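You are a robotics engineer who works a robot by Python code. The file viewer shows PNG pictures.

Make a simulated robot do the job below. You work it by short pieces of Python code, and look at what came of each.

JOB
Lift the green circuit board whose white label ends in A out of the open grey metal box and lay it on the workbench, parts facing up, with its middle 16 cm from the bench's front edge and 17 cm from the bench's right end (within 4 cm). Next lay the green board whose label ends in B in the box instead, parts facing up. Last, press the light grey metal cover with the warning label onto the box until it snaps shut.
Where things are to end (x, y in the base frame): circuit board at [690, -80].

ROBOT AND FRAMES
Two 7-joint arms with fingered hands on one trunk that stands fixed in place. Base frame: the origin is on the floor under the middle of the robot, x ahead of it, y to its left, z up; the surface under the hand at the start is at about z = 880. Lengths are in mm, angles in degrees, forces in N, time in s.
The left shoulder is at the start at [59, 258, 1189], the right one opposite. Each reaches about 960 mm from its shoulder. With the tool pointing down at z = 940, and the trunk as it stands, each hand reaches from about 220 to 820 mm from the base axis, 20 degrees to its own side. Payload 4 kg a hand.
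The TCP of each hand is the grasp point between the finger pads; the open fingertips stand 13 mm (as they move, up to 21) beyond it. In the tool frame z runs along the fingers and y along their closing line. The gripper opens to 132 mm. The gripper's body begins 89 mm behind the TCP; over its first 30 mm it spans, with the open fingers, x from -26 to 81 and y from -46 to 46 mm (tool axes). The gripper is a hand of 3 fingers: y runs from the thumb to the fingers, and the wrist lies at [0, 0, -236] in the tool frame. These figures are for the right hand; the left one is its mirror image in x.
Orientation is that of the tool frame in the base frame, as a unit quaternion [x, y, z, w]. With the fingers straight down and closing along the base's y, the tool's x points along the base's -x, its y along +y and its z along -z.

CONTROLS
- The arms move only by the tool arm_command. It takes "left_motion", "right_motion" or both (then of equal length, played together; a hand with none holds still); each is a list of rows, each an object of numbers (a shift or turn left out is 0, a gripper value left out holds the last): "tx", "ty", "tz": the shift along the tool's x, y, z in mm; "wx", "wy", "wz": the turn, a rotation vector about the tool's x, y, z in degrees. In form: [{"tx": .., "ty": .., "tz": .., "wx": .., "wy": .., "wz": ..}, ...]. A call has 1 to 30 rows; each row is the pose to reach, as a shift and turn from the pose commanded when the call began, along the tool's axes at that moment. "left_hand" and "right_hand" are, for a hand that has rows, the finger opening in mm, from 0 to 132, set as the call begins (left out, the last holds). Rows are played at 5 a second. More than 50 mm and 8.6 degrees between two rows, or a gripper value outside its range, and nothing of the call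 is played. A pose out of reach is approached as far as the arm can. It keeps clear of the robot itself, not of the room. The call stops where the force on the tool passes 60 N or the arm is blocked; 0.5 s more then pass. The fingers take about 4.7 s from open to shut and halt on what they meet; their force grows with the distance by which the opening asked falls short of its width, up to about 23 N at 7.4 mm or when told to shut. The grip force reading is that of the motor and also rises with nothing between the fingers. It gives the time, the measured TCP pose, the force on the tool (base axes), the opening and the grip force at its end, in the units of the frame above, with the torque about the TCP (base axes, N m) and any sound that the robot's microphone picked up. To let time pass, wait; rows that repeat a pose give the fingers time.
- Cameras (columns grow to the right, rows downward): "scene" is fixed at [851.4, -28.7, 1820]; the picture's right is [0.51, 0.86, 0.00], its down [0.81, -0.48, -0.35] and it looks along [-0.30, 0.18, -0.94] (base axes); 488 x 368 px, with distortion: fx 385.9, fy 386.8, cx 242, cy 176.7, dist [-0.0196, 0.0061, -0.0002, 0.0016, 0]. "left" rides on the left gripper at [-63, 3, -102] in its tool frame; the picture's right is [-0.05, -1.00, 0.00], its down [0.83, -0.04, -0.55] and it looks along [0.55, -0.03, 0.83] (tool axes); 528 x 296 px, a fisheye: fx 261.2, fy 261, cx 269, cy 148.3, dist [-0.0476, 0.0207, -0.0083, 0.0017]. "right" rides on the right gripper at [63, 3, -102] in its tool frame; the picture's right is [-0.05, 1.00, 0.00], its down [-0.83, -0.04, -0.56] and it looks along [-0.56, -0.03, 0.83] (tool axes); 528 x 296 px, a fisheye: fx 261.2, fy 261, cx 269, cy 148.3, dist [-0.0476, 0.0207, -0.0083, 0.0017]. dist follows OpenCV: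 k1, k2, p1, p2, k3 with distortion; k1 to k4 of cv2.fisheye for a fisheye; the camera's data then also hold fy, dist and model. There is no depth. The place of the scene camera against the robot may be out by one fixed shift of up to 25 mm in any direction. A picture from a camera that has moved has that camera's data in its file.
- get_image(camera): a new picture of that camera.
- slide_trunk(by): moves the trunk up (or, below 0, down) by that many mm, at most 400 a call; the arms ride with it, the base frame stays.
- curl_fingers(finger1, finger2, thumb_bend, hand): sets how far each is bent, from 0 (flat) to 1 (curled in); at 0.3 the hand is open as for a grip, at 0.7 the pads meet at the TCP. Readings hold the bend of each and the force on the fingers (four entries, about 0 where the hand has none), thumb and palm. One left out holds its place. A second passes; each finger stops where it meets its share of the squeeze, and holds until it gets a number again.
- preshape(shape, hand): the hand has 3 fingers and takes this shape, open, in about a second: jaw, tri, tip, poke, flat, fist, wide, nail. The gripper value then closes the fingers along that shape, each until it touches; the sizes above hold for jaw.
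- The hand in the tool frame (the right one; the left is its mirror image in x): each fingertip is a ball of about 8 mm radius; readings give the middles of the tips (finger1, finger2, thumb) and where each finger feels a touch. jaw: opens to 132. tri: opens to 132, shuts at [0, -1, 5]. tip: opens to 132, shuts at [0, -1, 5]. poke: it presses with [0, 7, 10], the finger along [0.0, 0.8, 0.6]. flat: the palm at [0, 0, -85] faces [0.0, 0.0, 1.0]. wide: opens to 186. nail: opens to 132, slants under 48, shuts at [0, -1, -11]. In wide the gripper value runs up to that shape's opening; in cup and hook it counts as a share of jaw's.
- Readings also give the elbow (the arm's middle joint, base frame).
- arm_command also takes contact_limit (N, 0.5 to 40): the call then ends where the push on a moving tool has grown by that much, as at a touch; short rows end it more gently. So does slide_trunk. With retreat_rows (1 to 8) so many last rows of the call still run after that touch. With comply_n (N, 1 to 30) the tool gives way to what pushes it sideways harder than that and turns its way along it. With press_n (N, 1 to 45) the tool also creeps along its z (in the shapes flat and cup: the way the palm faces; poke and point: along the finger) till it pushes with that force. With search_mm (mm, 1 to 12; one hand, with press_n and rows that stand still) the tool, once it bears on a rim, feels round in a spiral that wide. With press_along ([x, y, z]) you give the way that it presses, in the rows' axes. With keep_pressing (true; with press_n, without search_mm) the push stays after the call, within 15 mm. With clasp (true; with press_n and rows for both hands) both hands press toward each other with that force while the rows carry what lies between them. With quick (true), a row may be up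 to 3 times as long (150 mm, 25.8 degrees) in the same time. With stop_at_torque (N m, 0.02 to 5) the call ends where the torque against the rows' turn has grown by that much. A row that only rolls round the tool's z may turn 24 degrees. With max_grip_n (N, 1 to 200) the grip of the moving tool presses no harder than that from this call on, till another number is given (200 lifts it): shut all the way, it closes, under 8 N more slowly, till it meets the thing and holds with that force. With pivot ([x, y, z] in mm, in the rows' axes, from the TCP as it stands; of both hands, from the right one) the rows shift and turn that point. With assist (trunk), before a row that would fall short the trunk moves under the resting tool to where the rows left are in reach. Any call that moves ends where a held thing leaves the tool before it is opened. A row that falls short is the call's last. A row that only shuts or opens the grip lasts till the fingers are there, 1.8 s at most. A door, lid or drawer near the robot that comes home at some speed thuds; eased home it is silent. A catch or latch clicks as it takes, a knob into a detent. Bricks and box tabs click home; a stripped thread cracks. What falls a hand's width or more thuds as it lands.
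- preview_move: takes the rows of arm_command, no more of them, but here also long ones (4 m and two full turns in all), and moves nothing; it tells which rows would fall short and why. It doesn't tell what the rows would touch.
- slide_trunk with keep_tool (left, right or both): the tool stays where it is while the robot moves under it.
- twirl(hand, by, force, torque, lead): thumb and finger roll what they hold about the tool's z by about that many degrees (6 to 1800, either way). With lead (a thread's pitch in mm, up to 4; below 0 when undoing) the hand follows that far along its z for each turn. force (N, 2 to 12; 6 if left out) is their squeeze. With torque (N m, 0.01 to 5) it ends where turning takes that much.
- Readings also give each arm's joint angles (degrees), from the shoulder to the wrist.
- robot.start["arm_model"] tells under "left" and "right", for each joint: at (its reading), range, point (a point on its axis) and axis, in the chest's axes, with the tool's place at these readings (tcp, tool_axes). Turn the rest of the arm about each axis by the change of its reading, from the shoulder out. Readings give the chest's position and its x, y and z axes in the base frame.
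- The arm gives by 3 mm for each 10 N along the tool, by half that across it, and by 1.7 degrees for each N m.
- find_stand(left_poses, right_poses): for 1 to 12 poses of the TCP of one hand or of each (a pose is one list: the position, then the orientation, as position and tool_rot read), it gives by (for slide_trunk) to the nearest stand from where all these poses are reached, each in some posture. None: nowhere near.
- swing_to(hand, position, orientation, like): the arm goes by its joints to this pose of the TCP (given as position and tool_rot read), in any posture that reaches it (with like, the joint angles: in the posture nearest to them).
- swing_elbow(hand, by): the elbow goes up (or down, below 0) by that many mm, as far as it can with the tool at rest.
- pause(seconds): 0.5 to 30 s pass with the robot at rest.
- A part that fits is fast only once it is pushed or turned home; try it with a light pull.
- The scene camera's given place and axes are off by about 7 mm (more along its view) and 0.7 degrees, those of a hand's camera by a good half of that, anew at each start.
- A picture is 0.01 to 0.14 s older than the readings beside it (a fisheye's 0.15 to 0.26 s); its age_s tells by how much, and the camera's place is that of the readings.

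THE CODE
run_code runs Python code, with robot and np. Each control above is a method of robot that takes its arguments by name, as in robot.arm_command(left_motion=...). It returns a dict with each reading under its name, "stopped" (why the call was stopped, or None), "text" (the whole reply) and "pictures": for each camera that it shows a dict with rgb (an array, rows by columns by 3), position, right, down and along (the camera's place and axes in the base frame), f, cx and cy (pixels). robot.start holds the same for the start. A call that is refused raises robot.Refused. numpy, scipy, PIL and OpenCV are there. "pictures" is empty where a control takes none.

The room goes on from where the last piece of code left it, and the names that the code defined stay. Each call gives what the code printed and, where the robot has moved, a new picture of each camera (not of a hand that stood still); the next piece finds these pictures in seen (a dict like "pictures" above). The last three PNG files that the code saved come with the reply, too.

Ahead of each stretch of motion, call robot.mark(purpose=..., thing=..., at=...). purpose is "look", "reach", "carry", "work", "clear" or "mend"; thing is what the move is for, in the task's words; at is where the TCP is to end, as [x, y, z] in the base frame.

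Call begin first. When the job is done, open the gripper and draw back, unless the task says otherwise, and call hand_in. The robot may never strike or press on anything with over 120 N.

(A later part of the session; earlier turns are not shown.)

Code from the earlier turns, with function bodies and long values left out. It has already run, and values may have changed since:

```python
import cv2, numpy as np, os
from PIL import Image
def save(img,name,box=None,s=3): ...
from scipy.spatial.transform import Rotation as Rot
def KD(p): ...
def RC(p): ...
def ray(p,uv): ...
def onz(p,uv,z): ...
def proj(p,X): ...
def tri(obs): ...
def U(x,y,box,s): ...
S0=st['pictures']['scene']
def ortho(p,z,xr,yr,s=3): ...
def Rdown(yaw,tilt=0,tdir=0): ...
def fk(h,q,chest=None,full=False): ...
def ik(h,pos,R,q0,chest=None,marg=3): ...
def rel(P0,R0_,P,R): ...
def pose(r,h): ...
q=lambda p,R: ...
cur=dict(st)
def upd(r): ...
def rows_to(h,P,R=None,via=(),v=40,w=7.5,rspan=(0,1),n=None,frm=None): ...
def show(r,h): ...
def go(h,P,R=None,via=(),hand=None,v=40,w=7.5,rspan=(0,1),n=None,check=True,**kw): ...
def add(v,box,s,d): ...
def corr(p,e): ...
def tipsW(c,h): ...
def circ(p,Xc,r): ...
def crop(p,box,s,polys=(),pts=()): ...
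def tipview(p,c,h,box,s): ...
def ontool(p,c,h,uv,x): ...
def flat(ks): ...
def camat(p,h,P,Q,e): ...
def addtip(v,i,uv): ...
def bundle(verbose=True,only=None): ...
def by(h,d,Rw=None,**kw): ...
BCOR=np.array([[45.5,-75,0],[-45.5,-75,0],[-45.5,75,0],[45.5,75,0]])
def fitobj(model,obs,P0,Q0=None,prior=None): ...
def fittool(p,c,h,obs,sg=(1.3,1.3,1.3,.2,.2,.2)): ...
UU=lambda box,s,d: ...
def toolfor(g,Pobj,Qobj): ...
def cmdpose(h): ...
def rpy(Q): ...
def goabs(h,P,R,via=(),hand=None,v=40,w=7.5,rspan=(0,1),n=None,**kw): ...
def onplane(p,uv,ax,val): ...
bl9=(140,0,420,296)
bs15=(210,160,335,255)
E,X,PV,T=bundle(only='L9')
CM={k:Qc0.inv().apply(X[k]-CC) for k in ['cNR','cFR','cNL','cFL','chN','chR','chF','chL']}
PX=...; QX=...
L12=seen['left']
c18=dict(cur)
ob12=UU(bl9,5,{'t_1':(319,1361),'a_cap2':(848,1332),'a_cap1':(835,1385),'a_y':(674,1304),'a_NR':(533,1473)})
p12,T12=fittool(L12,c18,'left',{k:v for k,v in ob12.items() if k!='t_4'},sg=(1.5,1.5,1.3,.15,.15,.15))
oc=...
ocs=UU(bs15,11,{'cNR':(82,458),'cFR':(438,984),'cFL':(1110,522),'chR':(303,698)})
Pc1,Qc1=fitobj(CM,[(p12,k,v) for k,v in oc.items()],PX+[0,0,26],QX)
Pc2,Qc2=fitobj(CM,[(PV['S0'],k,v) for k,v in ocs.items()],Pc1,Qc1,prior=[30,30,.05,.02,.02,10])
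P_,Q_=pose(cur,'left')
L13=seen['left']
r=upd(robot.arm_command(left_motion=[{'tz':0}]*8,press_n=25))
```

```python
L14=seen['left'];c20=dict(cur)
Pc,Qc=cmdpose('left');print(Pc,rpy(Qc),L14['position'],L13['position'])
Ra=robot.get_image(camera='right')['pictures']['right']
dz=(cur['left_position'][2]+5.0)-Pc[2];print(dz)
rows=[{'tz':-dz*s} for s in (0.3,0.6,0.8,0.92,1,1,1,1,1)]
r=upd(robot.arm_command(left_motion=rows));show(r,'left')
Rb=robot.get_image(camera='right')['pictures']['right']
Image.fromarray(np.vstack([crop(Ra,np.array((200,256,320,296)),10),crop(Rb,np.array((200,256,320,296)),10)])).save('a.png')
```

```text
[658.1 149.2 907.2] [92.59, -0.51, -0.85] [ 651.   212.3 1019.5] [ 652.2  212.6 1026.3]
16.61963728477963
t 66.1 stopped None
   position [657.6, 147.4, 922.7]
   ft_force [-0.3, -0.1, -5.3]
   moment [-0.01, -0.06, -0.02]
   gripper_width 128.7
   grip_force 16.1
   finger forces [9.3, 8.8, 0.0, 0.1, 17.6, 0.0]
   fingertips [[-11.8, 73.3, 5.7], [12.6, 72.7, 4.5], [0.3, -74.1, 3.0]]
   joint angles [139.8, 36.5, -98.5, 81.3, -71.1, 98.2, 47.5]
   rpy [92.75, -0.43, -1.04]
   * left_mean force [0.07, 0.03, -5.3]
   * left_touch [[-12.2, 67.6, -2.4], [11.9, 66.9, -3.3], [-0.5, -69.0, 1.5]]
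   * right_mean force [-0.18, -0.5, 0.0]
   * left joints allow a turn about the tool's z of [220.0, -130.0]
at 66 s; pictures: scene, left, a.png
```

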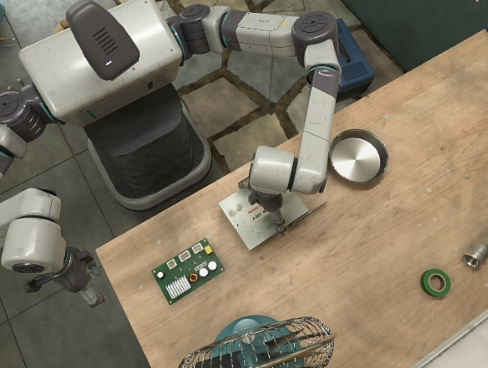

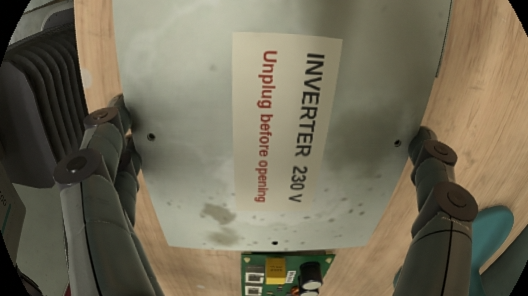

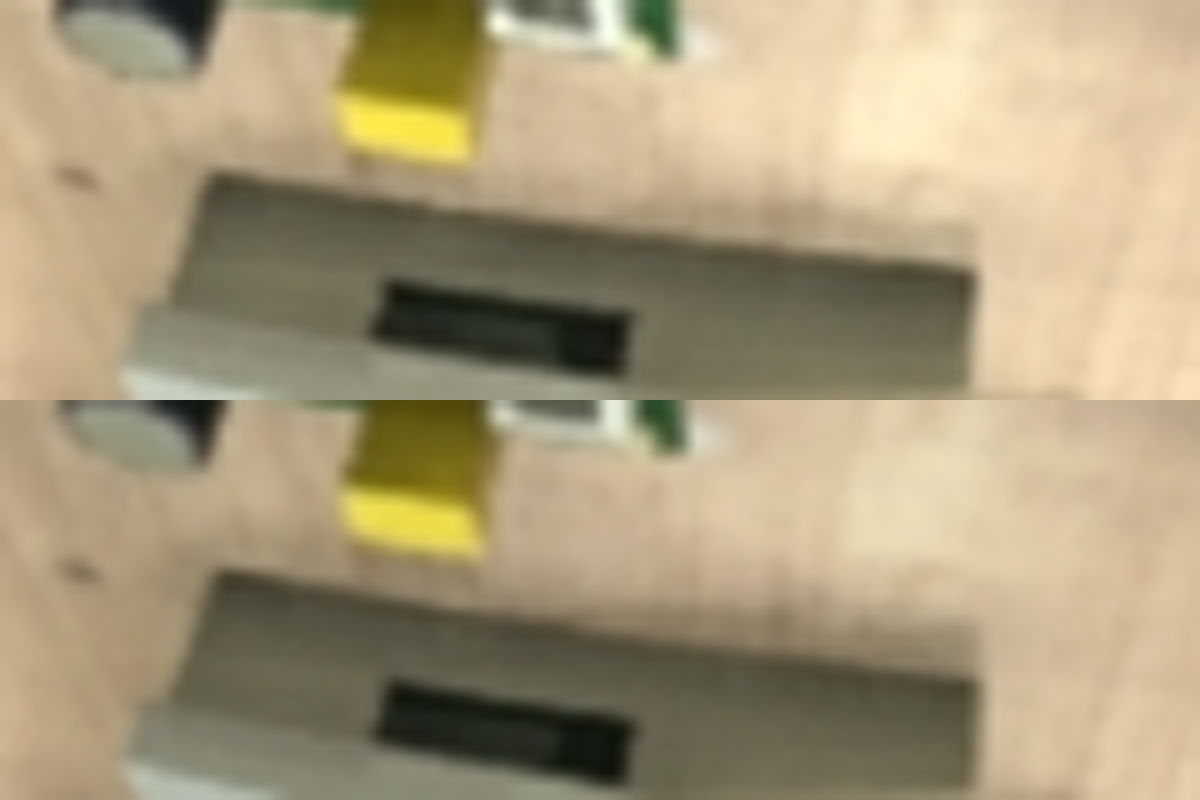

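```python
r=upd(robot.arm_command(left_motion=[{'tz':z} for z in (1.2,2.6,3.8,4.3)]));show(r,'left')
if r['left_ft_force'][2]>-2.5:
    robot.mark(purpose='clear',thing='light grey metal cover',at=[655,290,1005])
    r=upd(robot.arm_command(left_motion=[{'tz':0}],left_hand=152));show(r,'left')
    if max(r['left_finger forces'])<1:
        P_,Q_=cmdpose('left')
        r=goabs('left',(655,290,1005),Rdown(90,6,0),via=[P_+[0,0,60],P_+[0,10,82]],v=32,rspan=(0.3,1))
```

```text
t 67.2 stopped None
   position [658.1, 149.6, 922.9]
   ft_force [-2.6, 0.4, 1.5]
   moment [0.0, -0.38, 0.07]
   gripper_width 128.7
   grip_force 15.9
   finger forces [10.0, 9.8, 0.1, 0.1, 18.0, 0.1]
   fingertips [[-11.8, 73.3, 5.7], [12.6, 72.7, 4.5], [0.4, -76.4, 4.5]]
   joint angles [139.7, 36.7, -98.5, 81.8, -71.6, 97.7, 47.6]
   rpy [92.42, -0.91, -0.87]
   * left_touch [[-12.4, 67.7, -1.6], [12.2, 67.1, -2.9], [0.5, -68.0, -1.2]]
   * left joints allow a turn about the tool's z of [220.0, -130.0]
t 69.3 stopped None
   position [658.1, 149.9, 919.0]
   ft_force [-0.6, -0.9, -1.1]
   moment [0.03, -0.01, 0.0]
   gripper_width 152.6
   grip_force 0.0
   finger forces [0.0, 0.0, 0.0, 0.1, 0.0, 0.0]
   fingertips [[-12.3, 83.8, -0.8], [12.2, 83.3, -1.1], [-0.1, -85.3, -1.9]]
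   joint angles [139.5, 36.8, -98.6, 81.6, -71.3, 98.0, 47.4]
   rpy [92.59, -0.34, -0.8]
   * left_mean force [-0.59, -0.04, 0.71]
   * right_mean force [-0.18, 0.09, -0.11]
   * left joints allow a turn about the tool's z of [220.0, -130.0]
t 72.2 stopped None
   position [655.7, 289.7, 1005.7]
   ft_force [-0.7, 0.3, 0.2]
   moment [0.01, 0.02, -0.02]
   gripper_width 152.6
   grip_force 0.1
   finger forces [0.0, 0.0, 0.1, 0.0, 0.1, 0.0]
   fingertips [[-12.3, 83.8, -0.8], [12.2, 83.3, -1.1], [-0.1, -85.3, -1.9]]
   joint angles [147.5, 50.8, -96.5, 80.6, -75.8, 106.7, 31.1]
   rpy [90.17, -5.92, 0.09]
   * left joints allow a turn about the tool's z of [200.0, -140.0]
at 72 s; pictures: scene, left
```

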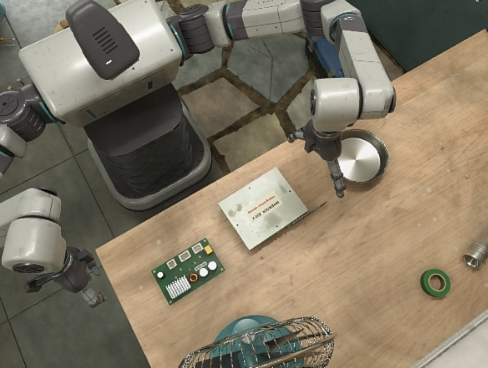

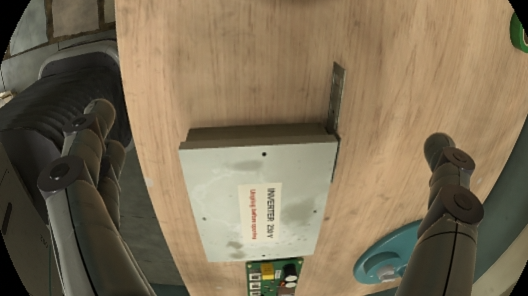

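```python
Lf=seen['left'];Sf=seen['scene']
pS=dict(PV['S0']);pS['rgb']=Sf['rgb']
cov=PX+[0,0,1.2]+QX.apply(np.array([CM[k] for k in ['cNR','cFR','cFL','cNL']]))
Image.fromarray(crop(pS,np.array((85,115,400,320)),4,polys=[(proj(pS,cov),(255,0,0)),(proj(pS,np.array([690,-80,888])+BCOR),(255,0,0))])).save('a.png')
pL=camat(Lf,'left',*pose(cur,'left'),E['left'])
Image.fromarray(crop(pL,np.array((165,100,355,296)),6,polys=[(proj(pL,np.vstack([np.linspace(cov[i],cov[(i+1)%4],10) for i in range(4)])),(255,0,0))])).save('b.png')
Ac=np.mean([X[k] for k in ['a_FL','a_NL','a_FR','a_NR']],0);print(Ac,Ac-X['t_corner'])
Image.fromarray(cv2.resize(np.hstack([S0['rgb'],Sf['rgb']]),None,fx=1.5,fy=1.5)).save('c.png')
```

```text
[689.8 -77.8 888.8] [161.5 168.4   7.9]
at 72 s; pictures: a.png, b.png, c.png
```

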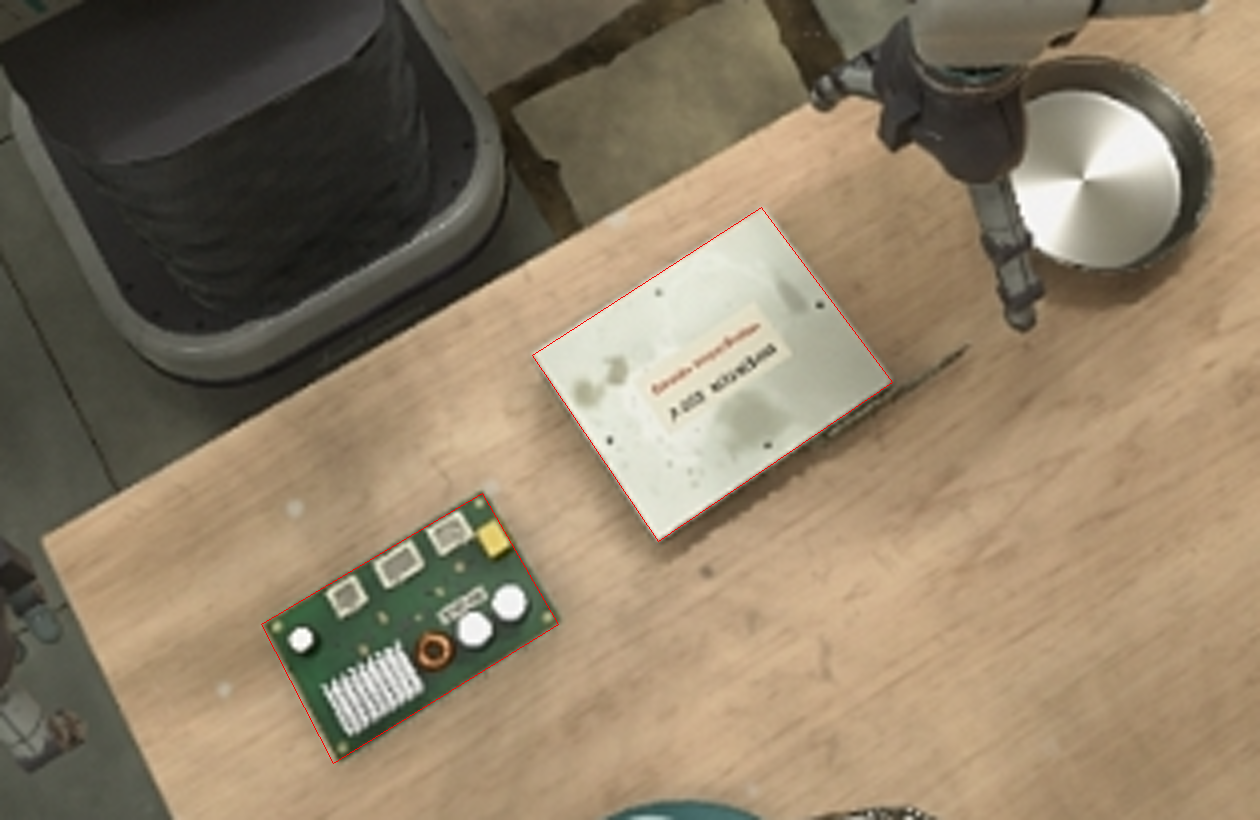

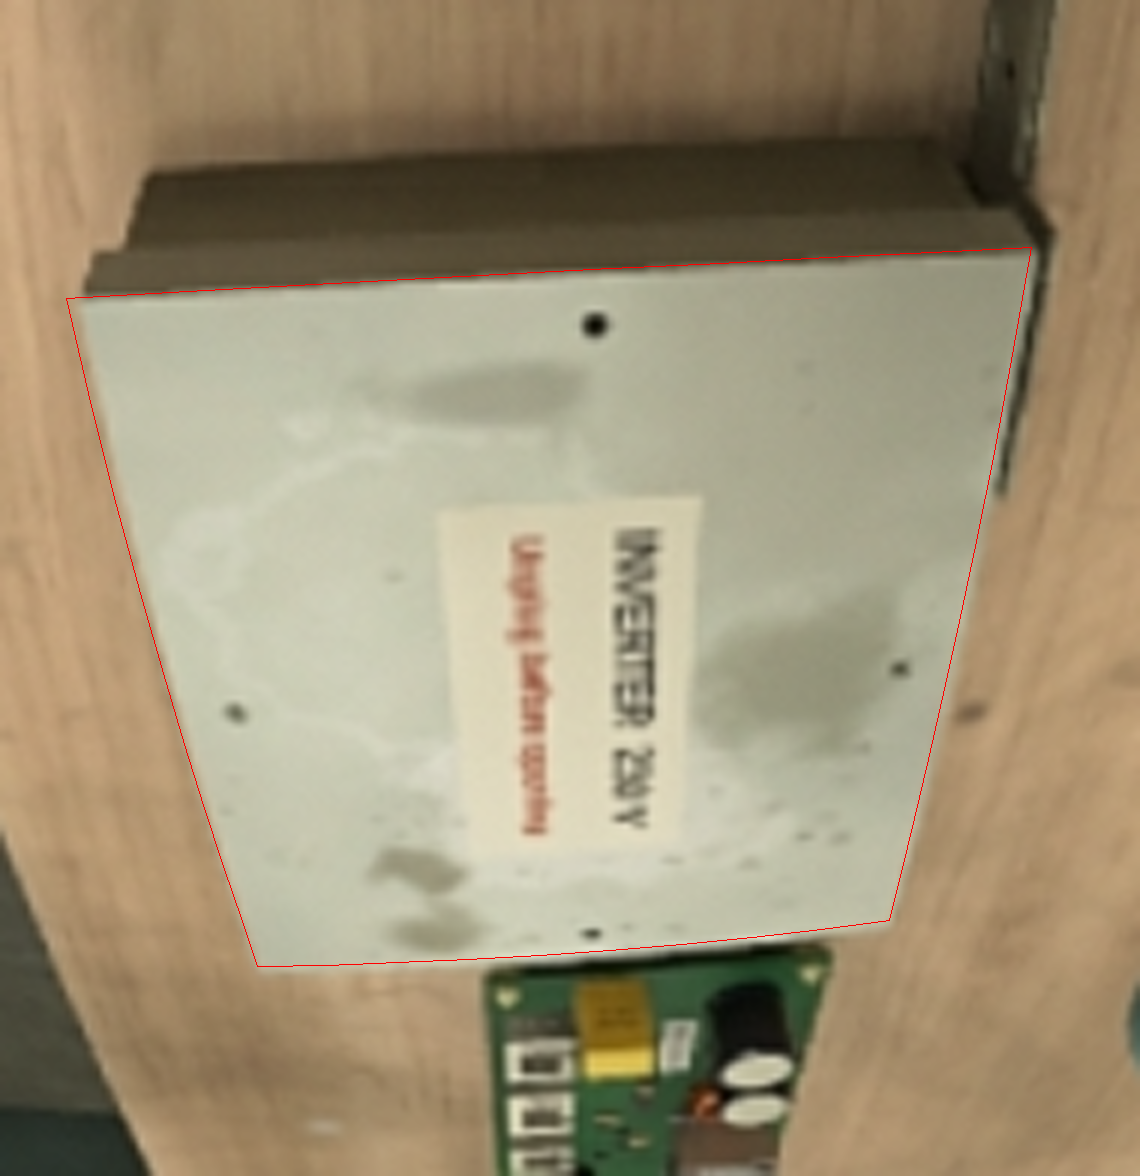

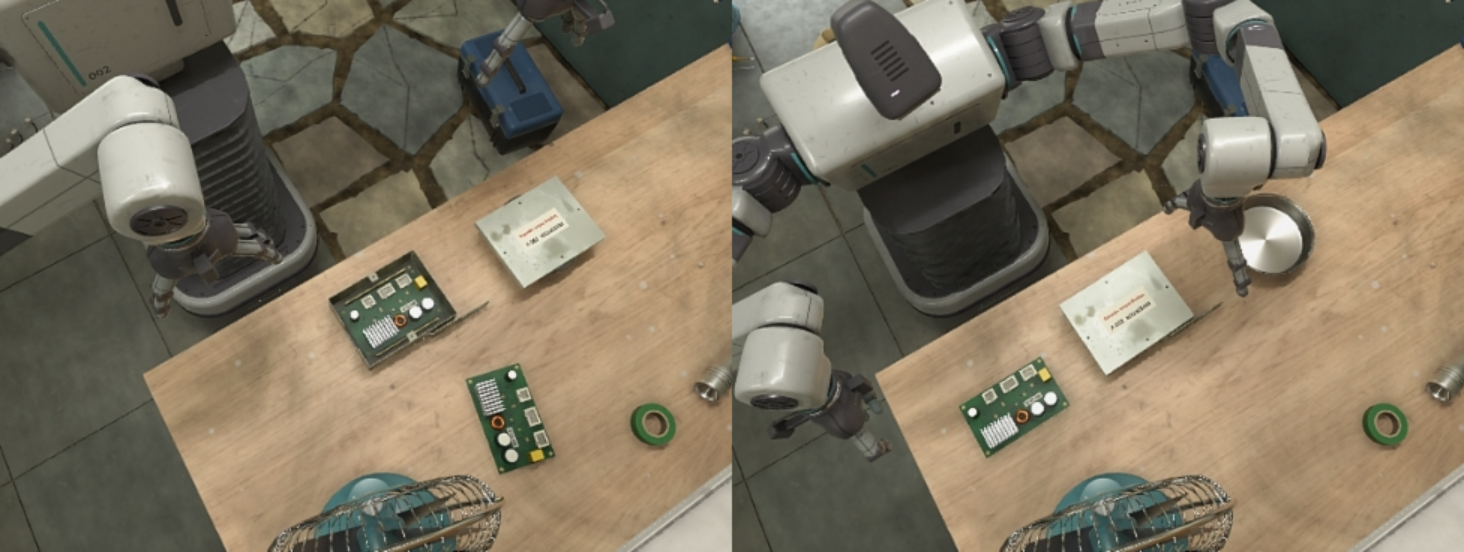

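Request:
hand_in()

```text
Handed in.
```

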